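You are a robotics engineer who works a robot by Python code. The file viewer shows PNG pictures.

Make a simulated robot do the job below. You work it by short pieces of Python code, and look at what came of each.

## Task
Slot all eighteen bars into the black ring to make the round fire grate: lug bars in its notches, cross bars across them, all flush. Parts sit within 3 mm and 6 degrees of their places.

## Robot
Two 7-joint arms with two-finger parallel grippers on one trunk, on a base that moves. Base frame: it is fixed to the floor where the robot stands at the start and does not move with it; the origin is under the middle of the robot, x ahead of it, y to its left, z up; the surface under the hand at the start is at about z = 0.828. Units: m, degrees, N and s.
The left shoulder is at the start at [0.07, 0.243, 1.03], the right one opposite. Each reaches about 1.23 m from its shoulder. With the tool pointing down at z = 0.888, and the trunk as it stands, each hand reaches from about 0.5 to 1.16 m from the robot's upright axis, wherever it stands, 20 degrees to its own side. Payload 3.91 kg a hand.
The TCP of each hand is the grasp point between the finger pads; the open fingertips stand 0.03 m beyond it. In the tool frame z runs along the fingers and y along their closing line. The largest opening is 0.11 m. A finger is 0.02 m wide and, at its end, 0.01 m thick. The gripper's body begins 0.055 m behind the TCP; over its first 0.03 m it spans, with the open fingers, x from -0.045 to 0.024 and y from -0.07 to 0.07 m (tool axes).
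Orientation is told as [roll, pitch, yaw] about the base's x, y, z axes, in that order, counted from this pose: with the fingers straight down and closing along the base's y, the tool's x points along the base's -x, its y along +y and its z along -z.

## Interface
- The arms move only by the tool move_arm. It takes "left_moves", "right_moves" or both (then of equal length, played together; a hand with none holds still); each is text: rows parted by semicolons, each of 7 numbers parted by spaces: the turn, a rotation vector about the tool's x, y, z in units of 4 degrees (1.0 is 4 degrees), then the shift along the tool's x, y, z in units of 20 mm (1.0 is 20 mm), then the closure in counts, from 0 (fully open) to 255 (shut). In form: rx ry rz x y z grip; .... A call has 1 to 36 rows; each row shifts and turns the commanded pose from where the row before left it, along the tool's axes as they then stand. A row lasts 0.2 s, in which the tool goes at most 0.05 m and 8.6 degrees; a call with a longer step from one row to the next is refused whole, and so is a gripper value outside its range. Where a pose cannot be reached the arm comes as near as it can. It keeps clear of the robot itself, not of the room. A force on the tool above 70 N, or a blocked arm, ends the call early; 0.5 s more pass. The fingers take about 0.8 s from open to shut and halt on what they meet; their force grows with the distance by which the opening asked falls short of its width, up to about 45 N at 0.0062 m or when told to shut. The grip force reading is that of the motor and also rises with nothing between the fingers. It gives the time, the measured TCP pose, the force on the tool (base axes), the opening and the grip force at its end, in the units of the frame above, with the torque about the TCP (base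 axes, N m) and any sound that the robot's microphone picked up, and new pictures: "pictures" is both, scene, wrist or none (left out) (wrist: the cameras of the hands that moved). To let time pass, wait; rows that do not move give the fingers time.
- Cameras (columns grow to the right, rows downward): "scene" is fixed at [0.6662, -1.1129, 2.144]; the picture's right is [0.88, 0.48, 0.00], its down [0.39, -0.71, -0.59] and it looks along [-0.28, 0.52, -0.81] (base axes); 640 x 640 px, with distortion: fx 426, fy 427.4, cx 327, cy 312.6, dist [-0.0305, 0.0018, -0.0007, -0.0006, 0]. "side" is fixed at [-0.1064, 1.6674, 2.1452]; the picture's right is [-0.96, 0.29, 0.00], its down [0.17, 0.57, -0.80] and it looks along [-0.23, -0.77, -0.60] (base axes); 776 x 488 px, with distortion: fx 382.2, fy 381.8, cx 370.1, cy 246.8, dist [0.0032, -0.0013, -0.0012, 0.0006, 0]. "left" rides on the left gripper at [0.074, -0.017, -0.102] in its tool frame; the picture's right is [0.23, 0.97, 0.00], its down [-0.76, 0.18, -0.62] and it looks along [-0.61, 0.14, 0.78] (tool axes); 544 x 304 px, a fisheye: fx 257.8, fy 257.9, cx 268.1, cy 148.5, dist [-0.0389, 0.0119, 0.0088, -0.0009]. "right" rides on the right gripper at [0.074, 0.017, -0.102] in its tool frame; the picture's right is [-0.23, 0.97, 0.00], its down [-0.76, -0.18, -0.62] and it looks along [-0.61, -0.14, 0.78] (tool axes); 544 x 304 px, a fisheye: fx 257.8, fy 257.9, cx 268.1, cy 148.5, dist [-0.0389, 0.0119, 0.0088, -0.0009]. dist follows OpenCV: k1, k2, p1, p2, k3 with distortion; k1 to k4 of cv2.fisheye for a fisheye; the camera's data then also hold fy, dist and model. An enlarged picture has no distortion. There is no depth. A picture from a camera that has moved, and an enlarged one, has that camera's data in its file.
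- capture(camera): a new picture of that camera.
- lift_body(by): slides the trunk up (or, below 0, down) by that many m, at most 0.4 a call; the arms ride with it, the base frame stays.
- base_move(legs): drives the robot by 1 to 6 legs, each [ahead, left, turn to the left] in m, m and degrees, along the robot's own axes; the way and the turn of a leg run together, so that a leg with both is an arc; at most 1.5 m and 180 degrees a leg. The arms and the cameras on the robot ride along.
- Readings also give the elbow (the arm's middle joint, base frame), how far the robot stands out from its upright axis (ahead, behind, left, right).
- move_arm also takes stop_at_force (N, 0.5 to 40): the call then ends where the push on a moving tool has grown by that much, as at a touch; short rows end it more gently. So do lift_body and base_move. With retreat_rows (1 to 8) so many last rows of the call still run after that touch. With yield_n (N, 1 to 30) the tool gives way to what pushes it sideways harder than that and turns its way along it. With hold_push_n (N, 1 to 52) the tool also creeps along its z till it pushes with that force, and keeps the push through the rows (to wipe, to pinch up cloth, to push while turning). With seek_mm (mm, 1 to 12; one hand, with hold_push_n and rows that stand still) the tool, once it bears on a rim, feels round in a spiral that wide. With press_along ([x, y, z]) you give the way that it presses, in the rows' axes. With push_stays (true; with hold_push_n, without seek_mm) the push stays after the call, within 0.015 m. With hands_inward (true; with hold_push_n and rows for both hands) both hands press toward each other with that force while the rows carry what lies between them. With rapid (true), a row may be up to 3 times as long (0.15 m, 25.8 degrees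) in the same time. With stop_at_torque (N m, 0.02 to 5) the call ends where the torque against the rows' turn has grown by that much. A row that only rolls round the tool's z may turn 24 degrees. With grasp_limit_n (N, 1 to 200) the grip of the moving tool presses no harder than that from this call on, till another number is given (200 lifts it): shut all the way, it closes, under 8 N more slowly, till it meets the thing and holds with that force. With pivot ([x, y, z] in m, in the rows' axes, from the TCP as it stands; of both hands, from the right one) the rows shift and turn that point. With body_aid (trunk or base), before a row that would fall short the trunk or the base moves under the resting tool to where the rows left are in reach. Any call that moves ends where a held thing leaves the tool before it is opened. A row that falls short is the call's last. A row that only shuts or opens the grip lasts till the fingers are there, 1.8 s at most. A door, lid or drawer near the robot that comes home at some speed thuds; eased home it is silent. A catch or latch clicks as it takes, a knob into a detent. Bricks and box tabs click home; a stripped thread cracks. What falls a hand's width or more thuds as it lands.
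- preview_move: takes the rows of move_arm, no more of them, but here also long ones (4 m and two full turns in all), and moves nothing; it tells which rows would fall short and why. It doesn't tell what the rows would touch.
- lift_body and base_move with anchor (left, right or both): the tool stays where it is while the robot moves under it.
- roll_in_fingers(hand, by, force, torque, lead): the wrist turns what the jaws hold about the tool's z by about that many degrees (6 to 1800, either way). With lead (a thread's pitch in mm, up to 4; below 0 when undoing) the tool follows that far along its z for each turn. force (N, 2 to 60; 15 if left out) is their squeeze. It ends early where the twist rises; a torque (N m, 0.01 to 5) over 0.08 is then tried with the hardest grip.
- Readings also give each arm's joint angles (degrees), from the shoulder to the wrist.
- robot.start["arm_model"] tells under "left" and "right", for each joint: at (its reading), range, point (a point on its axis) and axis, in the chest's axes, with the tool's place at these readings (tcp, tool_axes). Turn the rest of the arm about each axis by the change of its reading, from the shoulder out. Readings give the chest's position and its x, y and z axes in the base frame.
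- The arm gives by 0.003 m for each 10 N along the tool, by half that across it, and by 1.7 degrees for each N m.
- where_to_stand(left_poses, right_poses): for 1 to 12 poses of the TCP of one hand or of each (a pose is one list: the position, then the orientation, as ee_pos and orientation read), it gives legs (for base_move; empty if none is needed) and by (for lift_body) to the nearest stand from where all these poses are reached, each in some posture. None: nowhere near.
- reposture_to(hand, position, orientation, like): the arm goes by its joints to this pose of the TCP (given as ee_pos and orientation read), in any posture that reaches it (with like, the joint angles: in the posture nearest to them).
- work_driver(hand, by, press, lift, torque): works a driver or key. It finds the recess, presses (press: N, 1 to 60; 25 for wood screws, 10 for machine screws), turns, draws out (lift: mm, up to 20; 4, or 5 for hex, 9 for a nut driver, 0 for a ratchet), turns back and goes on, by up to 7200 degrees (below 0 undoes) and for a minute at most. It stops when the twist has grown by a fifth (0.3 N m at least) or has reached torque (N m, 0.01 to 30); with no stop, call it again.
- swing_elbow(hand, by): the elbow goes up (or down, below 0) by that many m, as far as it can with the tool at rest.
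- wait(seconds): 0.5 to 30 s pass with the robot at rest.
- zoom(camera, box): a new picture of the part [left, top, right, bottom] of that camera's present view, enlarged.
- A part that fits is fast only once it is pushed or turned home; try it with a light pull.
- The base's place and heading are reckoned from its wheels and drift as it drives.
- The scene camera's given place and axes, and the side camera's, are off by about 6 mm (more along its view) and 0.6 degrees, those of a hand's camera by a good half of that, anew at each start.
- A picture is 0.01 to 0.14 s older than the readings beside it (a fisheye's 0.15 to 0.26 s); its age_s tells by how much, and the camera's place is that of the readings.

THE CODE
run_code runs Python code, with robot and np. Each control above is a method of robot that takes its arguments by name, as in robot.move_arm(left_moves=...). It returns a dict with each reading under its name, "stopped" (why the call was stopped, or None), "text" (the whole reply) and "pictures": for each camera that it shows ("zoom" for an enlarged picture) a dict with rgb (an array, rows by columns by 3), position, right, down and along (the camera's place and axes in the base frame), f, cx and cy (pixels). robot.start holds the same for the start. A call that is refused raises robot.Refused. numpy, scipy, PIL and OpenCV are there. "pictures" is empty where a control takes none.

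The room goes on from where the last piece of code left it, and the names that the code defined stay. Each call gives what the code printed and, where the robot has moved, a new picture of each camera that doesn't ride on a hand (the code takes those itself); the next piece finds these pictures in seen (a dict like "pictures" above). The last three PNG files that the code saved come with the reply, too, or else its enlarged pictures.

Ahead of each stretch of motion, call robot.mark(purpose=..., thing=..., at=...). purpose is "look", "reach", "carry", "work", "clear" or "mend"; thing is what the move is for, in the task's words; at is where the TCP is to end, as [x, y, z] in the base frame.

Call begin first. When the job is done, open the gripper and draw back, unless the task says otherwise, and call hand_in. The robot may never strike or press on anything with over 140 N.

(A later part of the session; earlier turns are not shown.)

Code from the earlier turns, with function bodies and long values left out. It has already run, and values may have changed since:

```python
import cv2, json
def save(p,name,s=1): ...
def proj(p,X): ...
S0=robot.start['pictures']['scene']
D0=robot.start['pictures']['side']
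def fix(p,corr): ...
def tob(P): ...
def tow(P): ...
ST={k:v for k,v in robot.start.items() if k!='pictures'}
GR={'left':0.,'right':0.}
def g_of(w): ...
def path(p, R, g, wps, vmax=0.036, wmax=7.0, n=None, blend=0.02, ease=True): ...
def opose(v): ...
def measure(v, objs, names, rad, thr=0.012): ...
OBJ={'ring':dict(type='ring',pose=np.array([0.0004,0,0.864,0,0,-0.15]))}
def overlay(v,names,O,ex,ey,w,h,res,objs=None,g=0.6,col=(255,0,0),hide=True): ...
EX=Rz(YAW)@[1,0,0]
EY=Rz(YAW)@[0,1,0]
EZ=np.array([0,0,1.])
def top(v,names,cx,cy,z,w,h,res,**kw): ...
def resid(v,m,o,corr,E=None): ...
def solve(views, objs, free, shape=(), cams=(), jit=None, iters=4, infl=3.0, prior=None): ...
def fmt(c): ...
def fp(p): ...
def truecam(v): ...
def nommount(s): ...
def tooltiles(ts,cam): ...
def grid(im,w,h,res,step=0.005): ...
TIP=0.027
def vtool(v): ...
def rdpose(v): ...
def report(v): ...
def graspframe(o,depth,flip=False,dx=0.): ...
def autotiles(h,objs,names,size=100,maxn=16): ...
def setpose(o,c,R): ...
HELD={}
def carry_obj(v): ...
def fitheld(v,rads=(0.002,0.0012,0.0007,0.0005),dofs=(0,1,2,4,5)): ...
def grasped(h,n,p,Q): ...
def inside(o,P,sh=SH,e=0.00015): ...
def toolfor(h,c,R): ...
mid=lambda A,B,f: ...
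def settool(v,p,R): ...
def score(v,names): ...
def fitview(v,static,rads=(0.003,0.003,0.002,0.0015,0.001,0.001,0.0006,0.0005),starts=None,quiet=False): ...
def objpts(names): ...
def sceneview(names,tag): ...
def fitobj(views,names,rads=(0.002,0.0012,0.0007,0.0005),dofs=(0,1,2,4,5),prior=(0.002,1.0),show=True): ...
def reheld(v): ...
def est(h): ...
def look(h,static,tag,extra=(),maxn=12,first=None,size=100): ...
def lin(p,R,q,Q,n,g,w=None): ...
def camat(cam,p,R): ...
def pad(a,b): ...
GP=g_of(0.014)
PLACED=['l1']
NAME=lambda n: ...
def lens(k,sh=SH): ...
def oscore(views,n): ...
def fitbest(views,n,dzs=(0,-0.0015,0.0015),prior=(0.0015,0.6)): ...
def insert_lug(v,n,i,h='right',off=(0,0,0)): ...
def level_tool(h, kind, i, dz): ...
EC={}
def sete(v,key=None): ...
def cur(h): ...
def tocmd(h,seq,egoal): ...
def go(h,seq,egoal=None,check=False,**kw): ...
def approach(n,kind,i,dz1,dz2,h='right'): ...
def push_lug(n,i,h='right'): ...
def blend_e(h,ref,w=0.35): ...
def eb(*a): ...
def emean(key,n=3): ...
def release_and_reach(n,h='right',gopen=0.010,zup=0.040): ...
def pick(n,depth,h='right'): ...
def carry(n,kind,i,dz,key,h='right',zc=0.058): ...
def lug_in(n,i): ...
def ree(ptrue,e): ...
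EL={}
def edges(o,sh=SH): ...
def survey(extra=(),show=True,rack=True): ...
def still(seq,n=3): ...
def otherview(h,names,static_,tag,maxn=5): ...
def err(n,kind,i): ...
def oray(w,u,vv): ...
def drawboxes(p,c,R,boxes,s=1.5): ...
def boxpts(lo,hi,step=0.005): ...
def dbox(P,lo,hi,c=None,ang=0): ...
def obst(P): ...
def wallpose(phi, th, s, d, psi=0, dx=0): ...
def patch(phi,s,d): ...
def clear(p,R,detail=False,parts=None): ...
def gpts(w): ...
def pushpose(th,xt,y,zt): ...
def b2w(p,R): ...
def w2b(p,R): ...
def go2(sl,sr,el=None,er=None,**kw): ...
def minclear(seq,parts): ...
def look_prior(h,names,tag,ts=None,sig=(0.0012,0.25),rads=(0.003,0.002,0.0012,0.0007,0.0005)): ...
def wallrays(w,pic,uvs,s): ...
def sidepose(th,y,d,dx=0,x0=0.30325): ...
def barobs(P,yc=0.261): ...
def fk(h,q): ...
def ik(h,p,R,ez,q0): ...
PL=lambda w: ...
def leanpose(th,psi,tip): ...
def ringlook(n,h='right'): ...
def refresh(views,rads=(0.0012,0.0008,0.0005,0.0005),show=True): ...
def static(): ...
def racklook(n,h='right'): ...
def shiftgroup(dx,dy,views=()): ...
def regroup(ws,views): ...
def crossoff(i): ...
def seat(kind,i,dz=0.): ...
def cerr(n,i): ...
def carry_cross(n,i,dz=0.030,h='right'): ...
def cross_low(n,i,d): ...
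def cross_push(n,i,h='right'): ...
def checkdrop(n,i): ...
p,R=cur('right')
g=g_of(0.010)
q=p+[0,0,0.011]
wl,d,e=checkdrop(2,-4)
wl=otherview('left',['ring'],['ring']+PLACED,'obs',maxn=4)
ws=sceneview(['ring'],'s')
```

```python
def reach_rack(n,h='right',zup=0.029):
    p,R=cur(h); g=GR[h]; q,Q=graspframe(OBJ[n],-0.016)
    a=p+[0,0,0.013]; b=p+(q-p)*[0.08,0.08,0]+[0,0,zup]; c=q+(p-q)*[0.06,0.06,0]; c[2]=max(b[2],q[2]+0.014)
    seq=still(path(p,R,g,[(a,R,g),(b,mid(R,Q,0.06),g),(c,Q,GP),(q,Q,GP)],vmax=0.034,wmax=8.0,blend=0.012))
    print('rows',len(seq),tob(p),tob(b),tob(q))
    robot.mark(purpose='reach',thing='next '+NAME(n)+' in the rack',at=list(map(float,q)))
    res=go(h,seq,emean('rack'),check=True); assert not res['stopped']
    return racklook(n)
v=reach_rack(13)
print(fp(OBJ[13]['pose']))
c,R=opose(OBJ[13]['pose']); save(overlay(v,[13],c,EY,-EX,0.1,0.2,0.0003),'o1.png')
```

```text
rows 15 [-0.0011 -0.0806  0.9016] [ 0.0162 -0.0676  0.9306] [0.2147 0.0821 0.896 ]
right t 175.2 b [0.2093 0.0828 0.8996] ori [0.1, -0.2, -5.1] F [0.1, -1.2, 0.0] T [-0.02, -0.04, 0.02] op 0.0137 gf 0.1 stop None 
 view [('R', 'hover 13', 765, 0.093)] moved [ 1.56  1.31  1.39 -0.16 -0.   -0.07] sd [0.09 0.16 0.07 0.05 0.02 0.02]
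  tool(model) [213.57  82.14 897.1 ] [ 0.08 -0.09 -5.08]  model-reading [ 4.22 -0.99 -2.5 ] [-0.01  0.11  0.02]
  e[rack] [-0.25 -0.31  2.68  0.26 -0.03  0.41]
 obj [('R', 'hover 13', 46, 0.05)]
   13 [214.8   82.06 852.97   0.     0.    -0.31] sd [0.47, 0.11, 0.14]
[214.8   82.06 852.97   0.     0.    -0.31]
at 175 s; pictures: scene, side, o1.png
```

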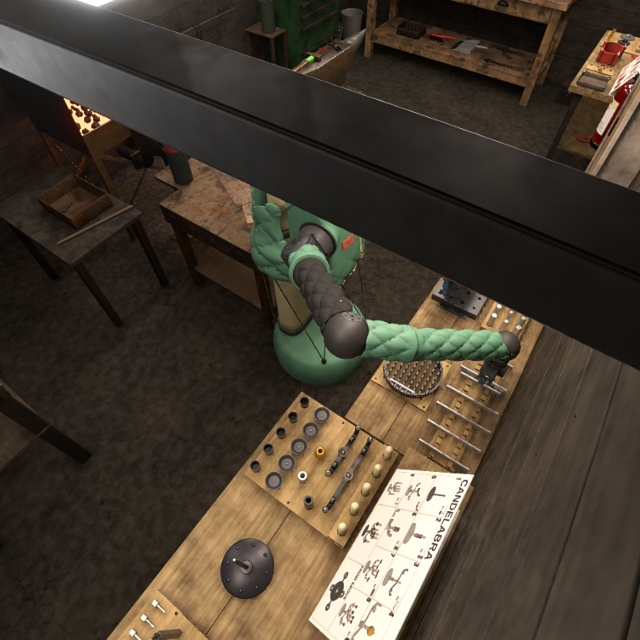

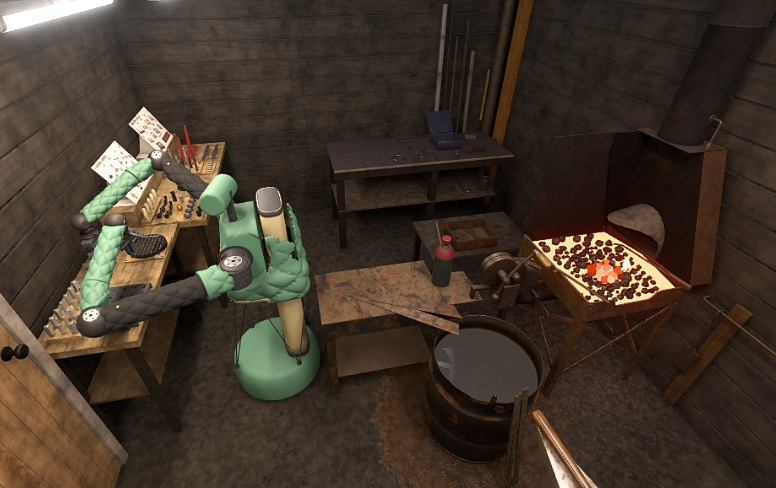

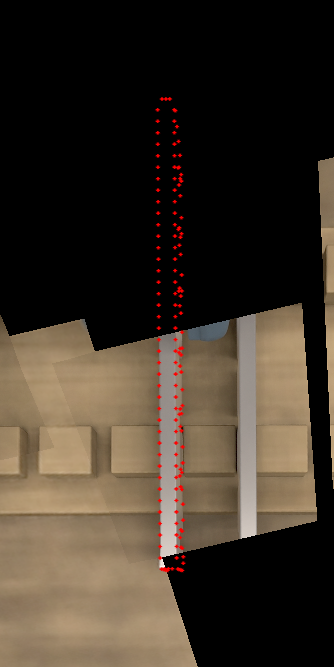

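```python
wl=otherview('left',['ring'],['ring']+PLACED,'obs',maxn=4); ws=sceneview(['ring'],'s')
refresh([wl,ws])
n,i=13,-3
pick(n,0.007); carry_cross(n,i); v,vl=ringlook(n); d,_=cerr(n,i); sete(v,'crosshover')
c,R=opose(OBJ[n]['pose']); save(overlay(vl,[n],c+R@[0,0.0025,-0.01],-EX,-EZ,0.21,0.06,0.00016),'o2.png')
```

```text
observer [('L', 'obs', 2302, 0.061)] [ 2.33 -0.62  1.45  0.03 -0.16 -0.17]
 refresh [('L', 'obs', 2303, 0.062), ('S', 's', 1596, 0.191)] ring [  0.59  -0.22 863.08  -0.08  -0.01  -0.32]
  ERR l1 along -0.32 across -0.02 up -0.05 roll 0.29 pitch 0.03 yaw -0.24
  ERR 3 along -0.22 across 0.00 up -0.03 roll 0.35 pitch 0.02 yaw -0.03
  ERR 5 along -0.94 across -0.33 up -0.01 roll 1.06 pitch -0.00 yaw -0.04
  ERR 6 along -1.06 across 0.52 up 0.03 roll -0.47 pitch 0.02 yaw -0.03
  ERR 11 along -0.11 across 0.29 up -0.05 roll 0.28 pitch 0.07 yaw 0.02
  ERR 12 along 0.18 across -0.12 up -0.01 roll 0.32 pitch 0.05 yaw -0.14
  ERR 15 along -0.26 across 0.10 up -0.03 roll 0.36 pitch 0.01 yaw 0.06
  ERR 16 along -0.04 across -0.01 up -0.03 roll 0.17 pitch 0.04 yaw -0.08
  ERR l2 along 0.43 across 0.37 up -0.02 roll -0.23 pitch 0.05 yaw -0.01
  ERR 2 along -0.12 across 0.21 up -0.07 roll -0.75 pitch -0.13 yaw 0.11
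right t 177.1 b [0.2105 0.0829 0.8736] ori [-0.3, -0.2, -5.6] F [0.7, 0.0, 0.7] T [0.01, -0.04, 0.01] op 0.0037 gf 45.1 stop None 
right t 180.4 b [-0.0036 -0.0588  0.916 ] ori [0.0, 0.4, -5.1] F [-0.3, -0.8, -0.5] T [-0.02, 0.0, 0.0] op 0.0037 gf 45.1 stop None 
 view [('R', 'ring 13', 1511, 0.076)] score 1042 sd [0.16 0.17 0.12 0.06 0.05 0.03] jit [-0.85 -0.73  2.09 -0.02  0.26  0.03]
  tool(model) [ -0.25 -60.52 913.52] [ 0.21  0.31 -5.1 ]  model-reading [ 3.18 -1.97 -2.48] [ 0.2  -0.11 -0.  ]
 observer [('L', 'obs', 2103, 0.068)] [ 3.07 -0.59  2.12  0.06 -0.25 -0.21]
 obj [('R', 'ring 13', 42, 0.036), ('L', 'obs', 131, 0.109)]
   13 [ -0.05 -60.55 895.48   0.3    0.59  -0.27] sd [0.12, 0.15, 0.13, 0.33, 0.15, 0.18]
   score [33, 101]
   in tool [-0.3  -0.1  18.04] [ 0.09  0.28 -0.17]
  CERR 13 along -0.22 across -0.37 up 32.32 roll 0.38 pitch 0.60 yaw 0.05 spread [0.15 0.37]
  e[crosshover] [ 0.21 -1.61  1.71  0.4   0.12  0.31]
at 180 s; pictures: scene, side, o2.png
```

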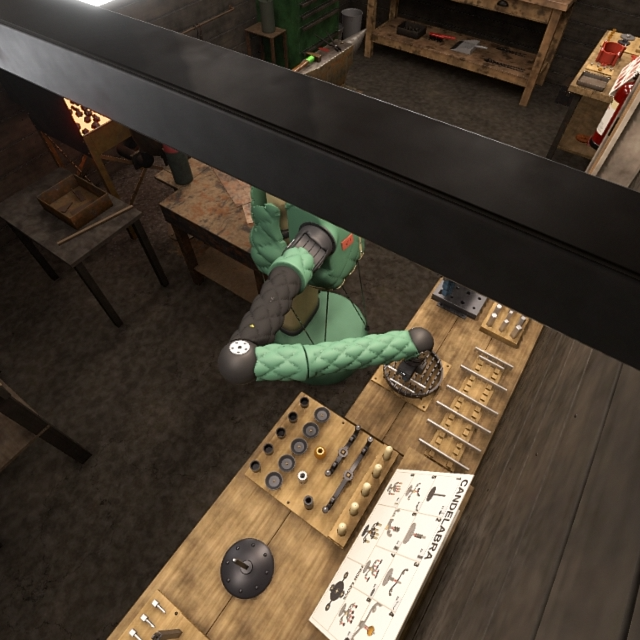

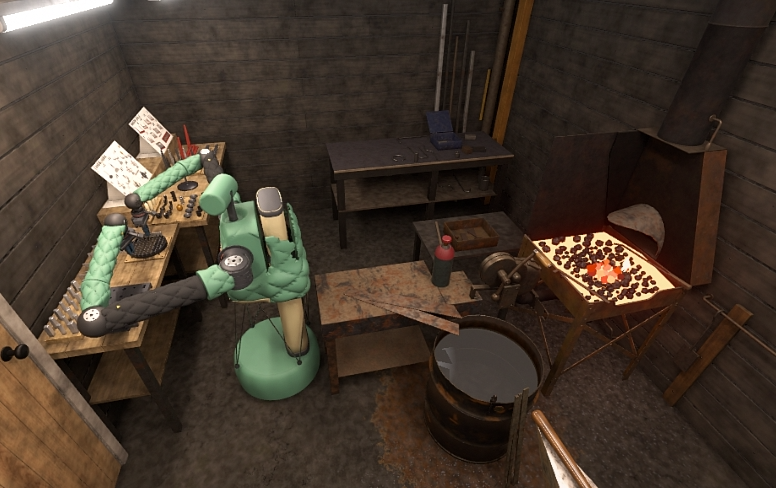

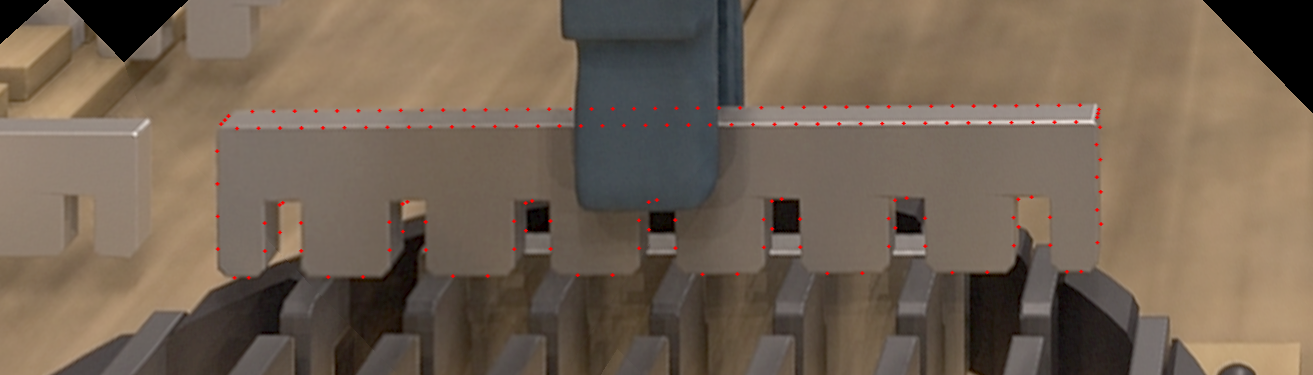

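```python
v,vl,d,e=cross_low(n,i,d)
assert abs(d[0])<1.3 and abs(d[1])<1.3
v,vl,d,e,depth=cross_push(n,i)
```

```text
right t 182.4 b [-0.0033 -0.0587  0.8975] ori [-0.4, -0.3, -5.1] F [0.1, 0.3, -1.9] T [0.02, 0.01, 0.0] op 0.0037 gf 44.8 stop None 
 view [('R', 'ring 13', 1397, 0.085)] score 933 sd [0.13 0.16 0.11 0.06 0.05 0.03] jit [-1.28  0.13  1.19 -0.03  0.2   0.09]
  tool(model) [ -0.83 -60.15 894.88] [-0.06 -0.48 -5.12]  model-reading [ 2.33 -1.65 -2.62] [ 0.32 -0.21 -0.02]
 observer [('L', 'obs', 2011, 0.065)] [ 2.58 -0.75  2.09  0.05 -0.23 -0.18]
 obj [('R', 'ring 13', 42, 0.039), ('L', 'obs', 112, 0.152)]
   13 [ -0.47 -60.21 876.95   0.02  -0.29  -0.26] sd [0.14, 0.15, 0.14, 0.33, 0.16, 0.18]
   score [34, 82]
   in tool [-0.21 -0.04 17.93] [ 0.08  0.19 -0.14]
  CERR 13 along -0.46 across -0.06 up 13.79 roll 0.10 pitch -0.28 yaw 0.06 spread [0.15 0.37]
  e[crosslow] [ 0.31 -1.66  0.98  0.45 -0.19  0.25]
right t 184.0 b [-0.0031 -0.0591  0.8943] ori [-0.7, 0.1, -5.1] F [-0.5, -0.8, -1.6] T [-0.03, -0.03, 0.0] op 0.0037 gf 45.1 stop None 
  mean force [0.08, -1.11, -1.08] depth 9.07
 view [('R', 'ring 13', 1404, 0.097)] score 908 sd [0.13 0.16 0.11 0.06 0.05 0.03] jit [-0.74  0.68  2.76  0.06  0.21  0.07]
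  tool(model) [  0.03 -59.71 891.05] [-0.34  0.08 -5.03]  model-reading [ 3.02 -0.89 -3.25] [ 0.35 -0.05  0.07]
 observer [('L', 'obs', 2016, 0.071)] [ 2.6  -0.74  2.18  0.05 -0.22 -0.2 ]
 obj [('R', 'ring 13', 40, 0.03), ('L', 'obs', 86, 0.115)]
   13 [  0.04 -59.88 873.02  -0.32   0.13  -0.13] sd [0.15, 0.15, 0.15, 0.34, 0.17, 0.19]
   score [36, 67]
   in tool [-0.04 -0.06 18.04] [ 0.03  0.06 -0.1 ]
  CERR 13 along -0.04 across 0.20 up 9.86 roll -0.24 pitch 0.14 yaw 0.19 spread [0.15 0.37]
at 184 s; pictures: scene, side, o2.png
```

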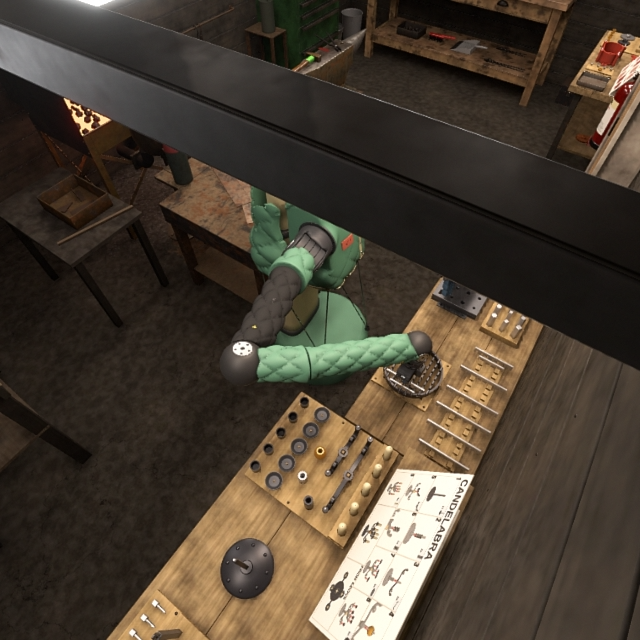

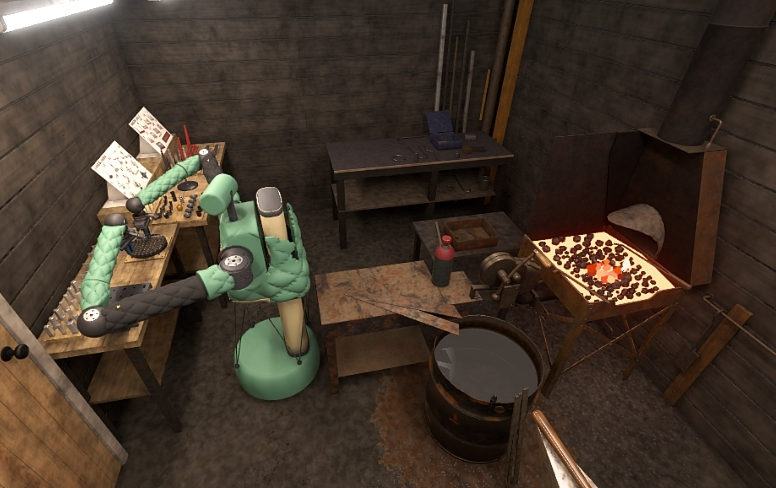

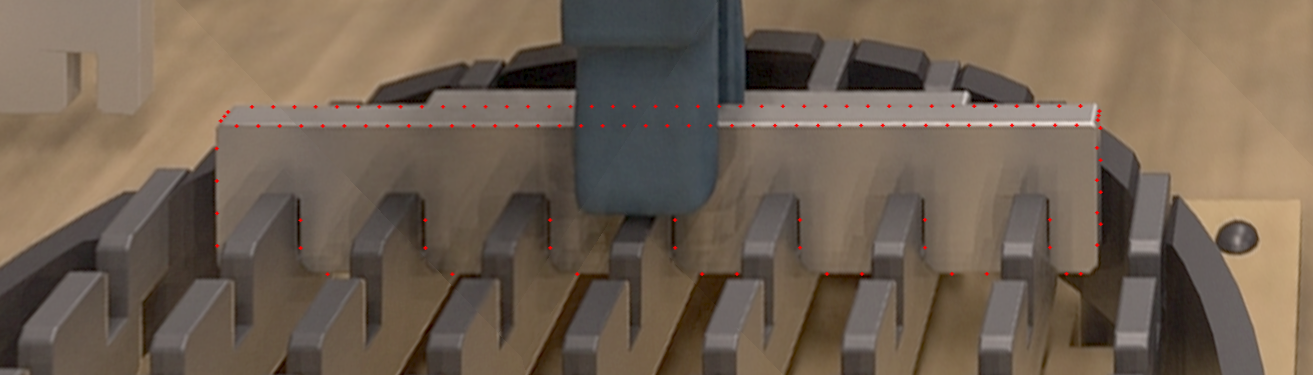

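```python
S=fix(S0,'S')
uv=proj(S,np.array([tow(np.array([0.214,-0.24,0.88]))])); print(uv)
u,vv=uv[0]
z=robot.zoom(camera='scene',box=[int(u)-70,int(vv)-70,int(u)+70,int(vv)+70])['pictures']['zoom']
from PIL import Image
Image.fromarray(z['rgb']).save('o1.png')
uv=proj(fix(D0,'D') if 'D0' in globals() else seen['side'],np.array([tow(np.array([0.214,-0.24,0.88]))])); print(uv)
u,vv=uv[0]
z=robot.zoom(camera='side',box=[int(u)-60,int(vv)-45,int(u)+60,int(vv)+45])['pictures']['zoom']
Image.fromarray(z['rgb']).save('o2.png')
print({k:fp(OBJ[k]['pose']) for k in (1,4,7,10,14,17,18)})
```

```text
[[440.9962 460.8912]]
[[117.5209 223.3893]]
{1: array([ 213.18, -205.76,  853.47,    0.  ,    0.  ,   -0.33]), 4: array([ 213.55, -133.85,  853.52,    0.  ,    0.  ,   -0.33]), 7: array([213.88, -61.87, 853.25,   0.  ,   0.  ,  -0.34]), 10: array([214.29,  10.11, 853.12,   0.  ,   0.  ,  -0.35]), 14: array([214.91, 106.09, 852.98,   0.  ,   0.  ,  -0.33]), 17: array([215.12, 178.12, 852.85,   0.  ,   0.  ,  -0.33]), 18: array([215.36, 202.11, 852.72,   0.  ,   0.  ,  -0.32])}
at 184 s; pictures: o1.png, o2.png
```

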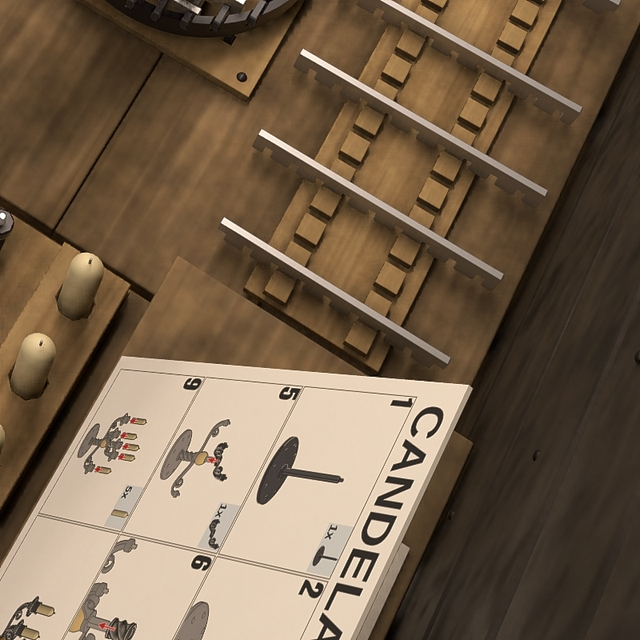

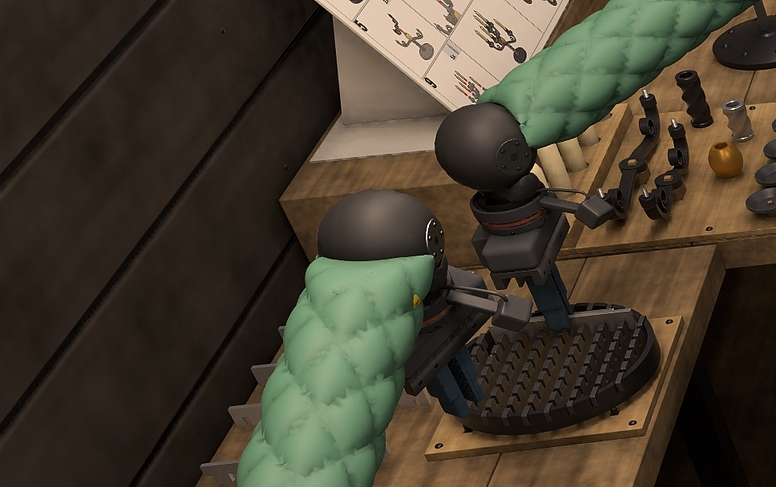

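```python
p,R=est('right')
def drawpts(z,P,cols):
    im=np.ascontiguousarray(z['rgb'].copy())
    for pts,c in zip(P,cols):
        uv=proj(z,np.array(pts))
        for a,b in zip(uv,np.roll(uv,-1,0)): cv2.line(im,tuple(int(round(x)) for x in a),tuple(int(round(x)) for x in b),c,1,cv2.LINE_AA)
    return im
import cv2
def rect(hw,zt): return [p+R@np.array([x,y,zt]) for x,y in [(-0.045,-hw),(0.024,-hw),(0.024,hw),(-0.045,hw)]]
u,vv=proj(S,np.array([p+[0,0,0.07]]))[0]
z=robot.zoom(camera='scene',box=[int(u)-50,int(vv)-50,int(u)+50,int(vv)+50])['pictures']['zoom']
Image.fromarray(drawpts(fix(z,'S'),[rect(0.05,-0.055),rect(0.07,-0.055)],[(255,0,0),(0,255,0)])).save('o1.png')
z=robot.zoom(camera='scene',box=[390,400,510,520])['pictures']['zoom']
bx=[tow(np.array([x,y,0.925])) for x,y in [(0.11,-0.27),(0.32,-0.27),(0.32,-0.4),(0.11,-0.4)]]
Image.fromarray(drawpts(fix(z,'S'),[bx],[(255,0,0)])).save('o2.png')
z=robot.zoom(camera='side',box=[85,190,205,280])['pictures']['zoom']
try: zz=fix(z,'D')
except Exception as ex: print(ex); zz=z
Image.fromarray(drawpts(zz,[bx,rect(0.05,-0.055),rect(0.07,-0.055)],[(255,0,0),(255,0,0),(0,255,0)])).save('o3.png')
```

```text
at 184 s; pictures: o1.png, o2.png, o3.png
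```

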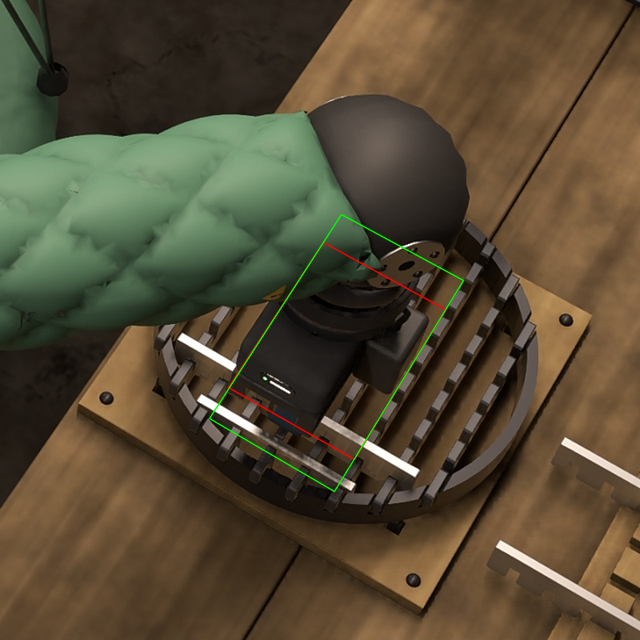

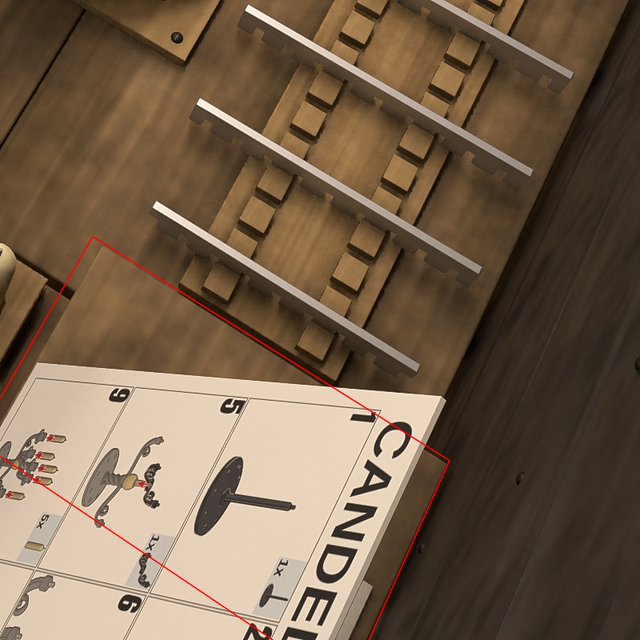

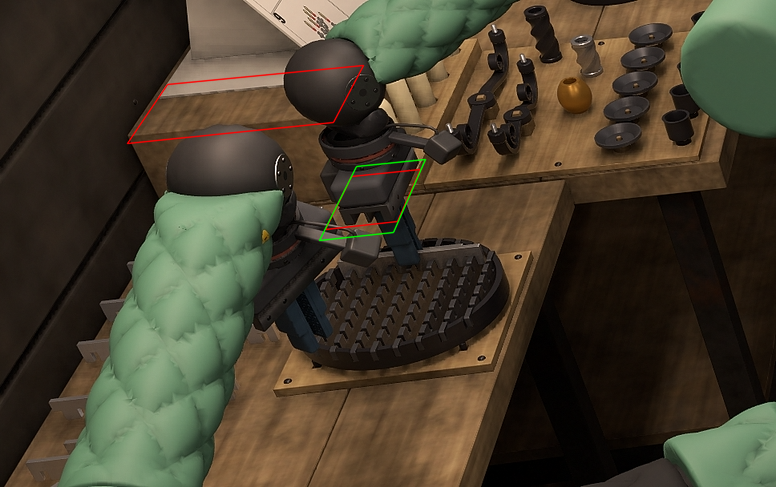

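```python
def after_release(n,i):
    setpose(OBJ[n],*seat('cross',i)); PLACED.remove(n); wl,d,e=checkdrop(n,i); PLACED.append(n)
    ws=sceneview(['ring'],'s'); refresh([wl,ws]); return wl,ws
v=release_and_reach(1)
wl,ws=after_release(13,-3)
```

```text
right t 187.8 b [ 0.2115 -0.2049  0.8973] ori [-0.3, -0.1, -5.5] F [-0.9, 0.2, -0.3] T [0.0, -0.01, 0.0] op 0.0128 gf 0.0 stop None 
 view [('R', 'hover 1', 403, 0.076)] moved [ 0.28  0.56 -2.27  0.1  -0.24  0.01] sd [0.13 0.29 0.22 0.08 0.05 0.05]
  tool(model) [ 213.38 -205.53  896.04] [-0.1   0.02 -5.59]  model-reading [ 1.85 -0.74 -1.26] [ 0.21  0.1  -0.09]
  e[rack] [ 1.04 -0.07  1.47  0.12  0.04 -0.03]
 obj [('R', 'hover 1', 41, 0.051)]
   1 [ 213.2  -205.79  853.47    0.      0.     -0.37] sd [0.46, 0.11, 0.15]
 observer [('L', 'drop', 2205, 0.069)] [ 2.69 -0.69  1.5   0.02 -0.21 -0.17]
  scores [85, 66, 66, 27, 47]
  CERR 13 along -0.17 across -0.02 up -0.08 roll 0.00 pitch -0.01 yaw -0.00 spread [0.15 0.37]
 refresh [('L', 'drop', 2315, 0.063), ('S', 's', 1710, 0.194)] ring [  0.68  -0.39 863.08  -0.08  -0.01  -0.24]
  ERR l1 along -0.01 across 0.04 up 0.11 roll 0.17 pitch -0.01 yaw -0.22
  ERR 3 along -0.03 across 0.17 up 0.05 roll 0.32 pitch -0.03 yaw -0.09
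  ERR 5 along -0.74 across -0.31 up 0.12 roll 0.75 pitch -0.07 yaw -0.02
  ERR 6 along -1.03 across 0.55 up 0.05 roll -0.33 pitch 0.01 yaw -0.04
  ERR 11 along -0.01 across 0.33 up 0.01 roll 0.25 pitch 0.01 yaw 0.05
  ERR 12 along 0.30 across 0.00 up 0.03 roll 0.25 pitch 0.01 yaw -0.16
  ERR 15 along -0.02 across 0.27 up 0.07 roll 0.22 pitch -0.04 yaw 0.01
  ERR 16 along 0.03 across 0.09 up 0.00 roll 0.13 pitch -0.02 yaw -0.08
  ERR l2 along 0.44 across 0.45 up 0.04 roll -0.17 pitch 0.01 yaw -0.01
  ERR 2 along -0.37 across 0.65 up 0.20 roll -1.28 pitch -0.14 yaw 0.08
  ERR 13 along -0.49 across 0.37 up 0.06 roll -0.54 pitch -0.01 yaw -0.09
at 188 s; pictures: scene, side, o2.png
```

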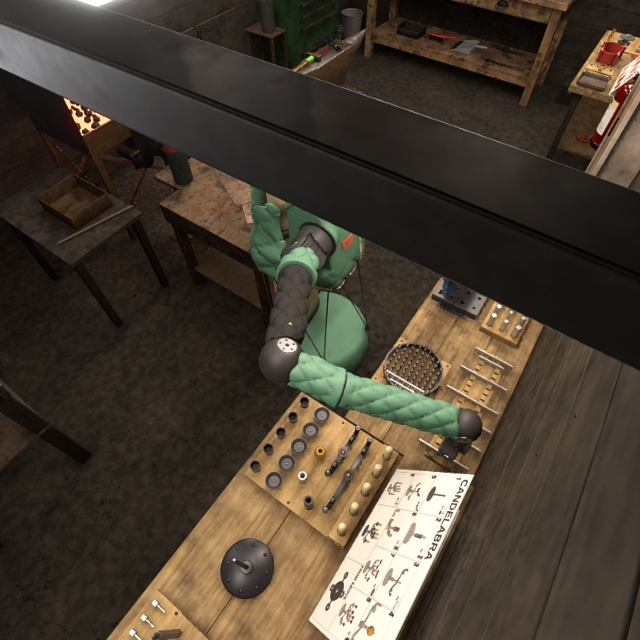

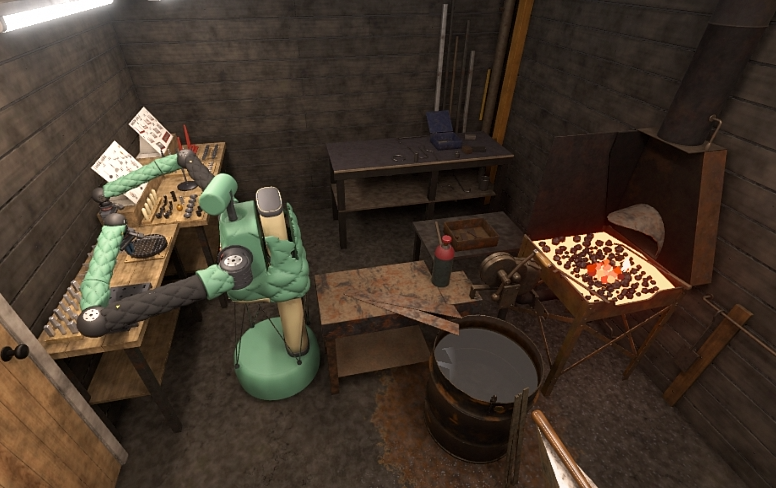

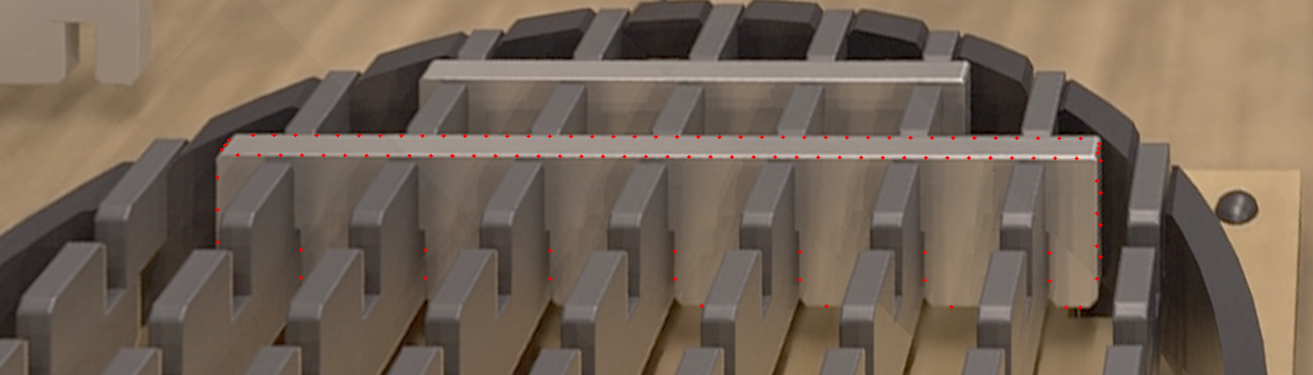

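```python
def cyc1(n,i):
    pick(n,0.007); carry_cross(n,i); v,vl=ringlook(n); d,_=cerr(n,i); sete(v,'crosshover')
    c,R=opose(OBJ[n]['pose']); save(overlay(vl,[n],c+R@[0,0.0025,-0.01],-EX,-EZ,0.21,0.06,0.00016),'o2.png'); return v,vl,d
n,i=1,-2
v,vl,d=cyc1(n,i)
```

```text
right t 189.4 b [ 0.2101 -0.2058  0.8749] ori [0.1, -0.2, -5.0] F [-0.1, 0.0, -0.3] T [0.01, 0.0, 0.0] op 0.0042 gf 44.9 stop None 
right t 192.9 b [-0.0038 -0.041   0.9142] ori [-0.3, 0.0, -5.1] F [0.2, -0.1, -1.7] T [0.0, -0.06, -0.03] op 0.0042 gf 44.5 stop None 
 view [('R', 'ring 1', 1432, 0.076)] score 965 sd [0.16 0.18 0.1  0.06 0.05 0.03] jit [-0.04  0.03  1.14  0.01  0.17  0.07]
  tool(model) [  0.27 -41.77 912.54] [-0.03 -0.03 -5.05]  model-reading [ 4.03 -1.14 -1.66] [ 0.26 -0.05  0.05]
 observer [('L', 'obs', 1900, 0.067)] [ 2.09 -1.03  2.14  0.03 -0.18 -0.22]
 obj [('R', 'ring 1', 37, 0.074), ('L', 'obs', 145, 0.099)]
   1 [  0.88 -41.92 892.23   0.39   0.15  -0.22] sd [0.11, 0.14, 0.12, 0.36, 0.13, 0.17]
   score [25, 111]
   in tool [-0.59 -0.13 20.32] [ 0.43  0.18 -0.17]
  CERR 1 along 0.51 across -1.19 up 29.10 roll 0.47 pitch 0.16 yaw 0.02 spread [0.38 0.74]
  e[crosshover] [ 0.29 -2.55  0.94  0.3  -0.06  0.39]
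at 193 s; pictures: scene, side, o2.png
```

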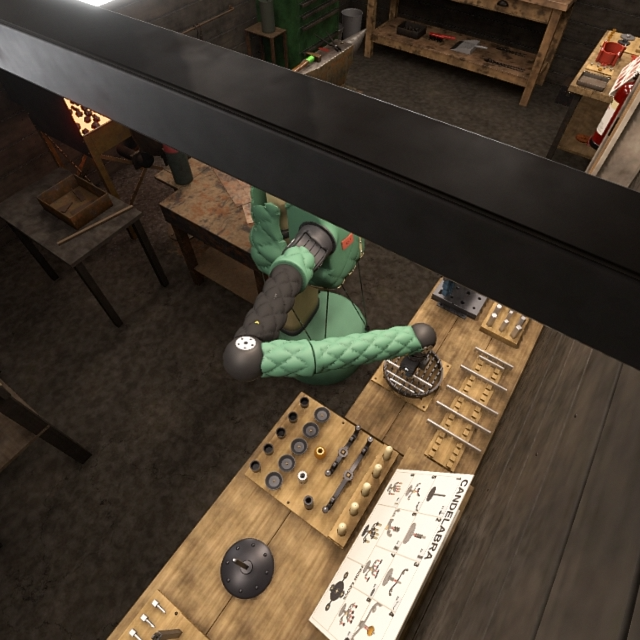

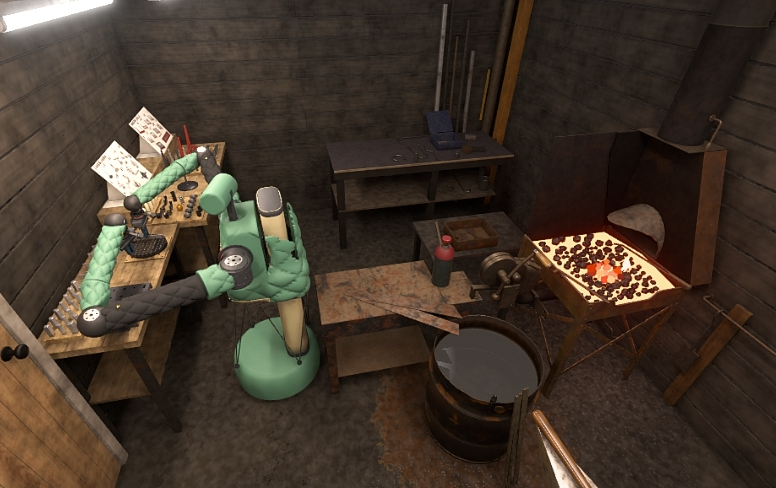

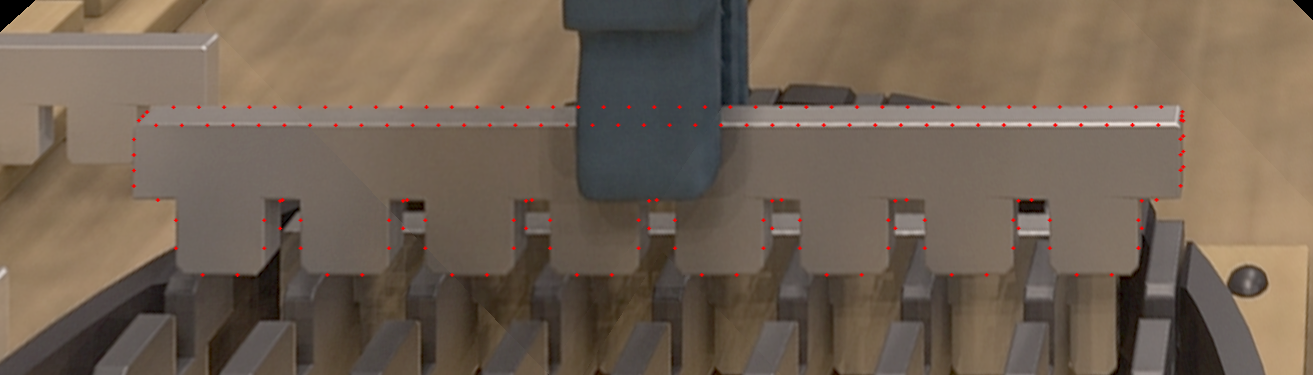

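```python
v,vl,d,e=cross_low(n,i,d)
assert abs(d[0])<1.3 and abs(d[1])<1.3
v,vl,d,e,depth=cross_push(n,i)
```

```text
right t 194.9 b [-0.0043 -0.0393  0.8993] ori [-0.5, -0.2, -5.1] F [0.2, 0.2, -1.5] T [0.04, -0.01, 0.02] op 0.0042 gf 44.3 stop None 
 view [('R', 'ring 1', 1382, 0.089)] score 894 sd [0.14 0.18 0.09 0.07 0.04 0.03] jit [ 0.2   0.37  3.23  0.04  0.17 -0.09]
  tool(model) [ -1.31 -39.7  897.33] [-0.43 -0.25 -5.04]  model-reading [ 2.93 -0.64 -1.97] [ 0.06 -0.05  0.06]
 observer [('L', 'obs', 1897, 0.069)] [ 2.2  -0.98  2.06  0.03 -0.18 -0.24]
 obj [('R', 'ring 1', 38, 0.039), ('L', 'obs', 124, 0.108)]
   1 [ -0.61 -39.98 877.24   0.01  -0.05  -0.21] sd [0.13, 0.14, 0.13, 0.33, 0.14, 0.17]
   score [29, 92]
   in tool [-0.62 -0.13 20.1 ] [ 0.44  0.2  -0.18]
  CERR 1 along -0.95 across 0.69 up 14.11 roll 0.09 pitch -0.04 yaw 0.03 spread [0.38 0.74]
  e[crosslow] [-0.42 -1.39  0.83  0.41 -0.16  0.33]
right t 196.5 b [-0.0032 -0.0387  0.8932] ori [-0.8, 0.1, -5.2] F [0.1, 1.2, -1.3] T [0.0, -0.01, 0.0] op 0.0042 gf 45.1 stop None 
  mean force [0.09, 0.47, -1.4] depth 6.9
 view [('R', 'ring 1', 1311, 0.101)] score 801 sd [0.14 0.17 0.09 0.07 0.05 0.03] jit [-0.79 -0.04  2.75  0.03  0.14 -0.08]
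  tool(model) [  0.17 -40.27 890.96] [-0.59  0.04 -5.12]  model-reading [ 3.26 -1.83 -2.24] [ 0.2  -0.08  0.08]
 observer [('L', 'obs', 1898, 0.092)] [ 2.47 -0.57  2.38  0.11 -0.17 -0.25]
 obj [('R', 'ring 1', 37, 0.037), ('L', 'obs', 104, 0.128)]
   1 [  0.66 -40.52 870.94  -0.24   0.36  -0.27] sd [0.14, 0.15, 0.14, 0.34, 0.14, 0.17]
   score [30, 77]
   in tool [-0.5  -0.05 20.02] [ 0.36  0.33 -0.14]
  CERR 1 along 0.23 across 0.11 up 7.81 roll -0.16 pitch 0.37 yaw -0.02 spread [0.38 0.74]
at 197 s; pictures: scene, side, o2.png
```

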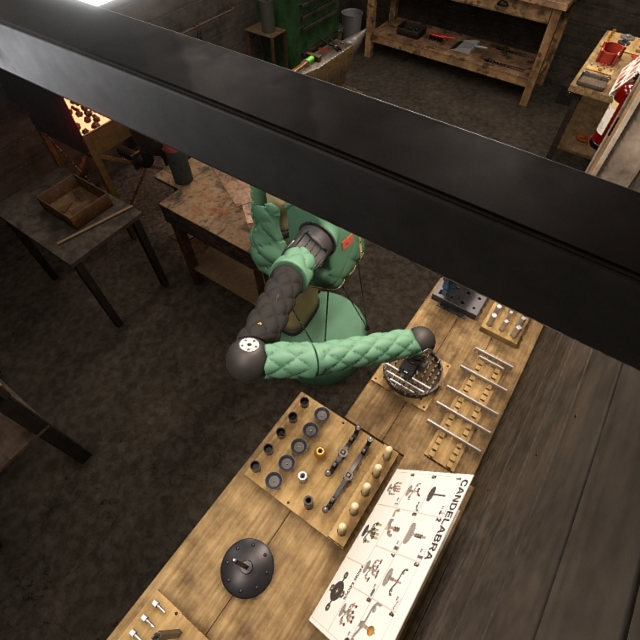

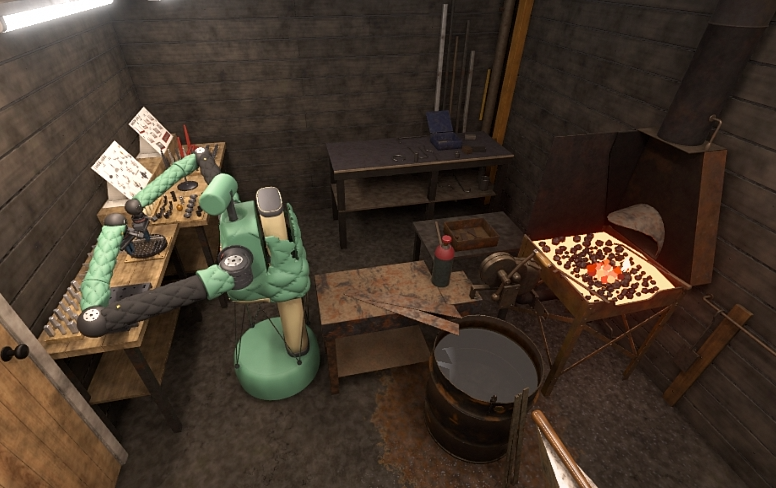

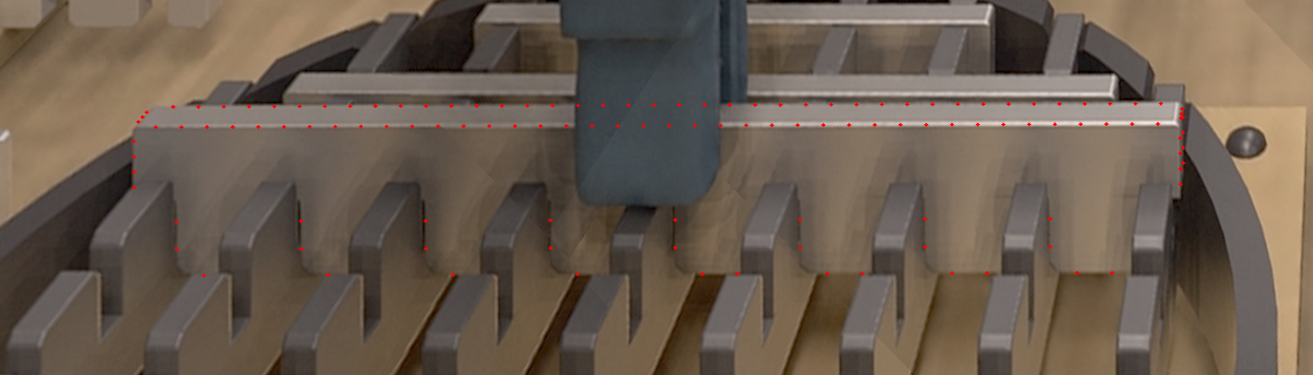

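```python
v=release_and_reach(4)
wl,ws=after_release(1,-2)
```

```text
right t 200.1 b [ 0.2103 -0.1335  0.8975] ori [0.0, 0.1, -5.1] F [-0.5, -0.7, 0.2] T [-0.03, -0.01, -0.03] op 0.0141 gf 0.0 stop None 
 view [('R', 'hover 4', 388, 0.088)] moved [-0.36  0.08 -0.86  0.   -0.13  0.18] sd [0.13 0.31 0.22 0.09 0.05 0.05]
  tool(model) [ 213.13 -135.53  895.97] [ 0.22  0.04 -5.25]  model-reading [ 2.61 -2.29 -1.53] [ 0.21 -0.08 -0.15]
  e[rack] [ 0.07 -1.93  1.46  0.39  0.08  0.22]
 obj [('R', 'hover 4', 49, 0.089)]
   4 [ 213.6  -133.86  853.52    0.      0.     -0.32] sd [0.48, 0.11, 0.14]
 observer [('L', 'drop', 2165, 0.086)] [ 2.37 -0.7   1.53  0.07 -0.16 -0.22]
  scores [87, 66, 65, 26, 31]
  CERR 1 along -0.23 across -0.02 up -0.31 roll 0.00 pitch -0.01 yaw -0.00 spread [0.38 0.74]
 refresh [('L', 'drop', 2271, 0.064), ('S', 's', 621, 0.188)] ring [  0.65  -0.41 863.08  -0.08  -0.01  -0.23]
  ERR l1 along 0.00 across 0.09 up 0.21 roll 0.27 pitch -0.04 yaw -0.24
  ERR 3 along -0.12 across 0.20 up 0.05 roll 0.35 pitch -0.05 yaw -0.11
  ERR 5 along -0.11 across -0.03 up 0.12 roll 1.13 pitch -0.06 yaw -0.16
  ERR 6 along -0.37 across 0.43 up 0.10 roll -0.36 pitch -0.05 yaw -0.06
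  ERR 11 along -0.13 across 0.34 up -0.01 roll 0.36 pitch 0.00 yaw 0.03
  ERR 12 along -0.11 across 0.06 up 0.02 roll 0.36 pitch -0.02 yaw -0.18
  ERR 15 along -0.07 across 0.27 up 0.07 roll 0.29 pitch -0.08 yaw -0.01
  ERR 16 along -0.11 across 0.10 up -0.01 roll 0.32 pitch -0.03 yaw -0.08
  ERR l2 along 0.11 across 0.46 up 0.19 roll 0.04 pitch -0.05 yaw 0.08
  ERR 2 along -0.53 across 0.79 up 0.37 roll -1.76 pitch -0.10 yaw 0.08
  ERR 13 along -0.65 across 0.40 up 0.21 roll -1.03 pitch 0.02 yaw -0.15
  ERR 1 along -0.41 across -0.31 up -0.25 roll -0.48 pitch 0.03 yaw -0.16
at 200 s; pictures: scene, side, o2.png
```

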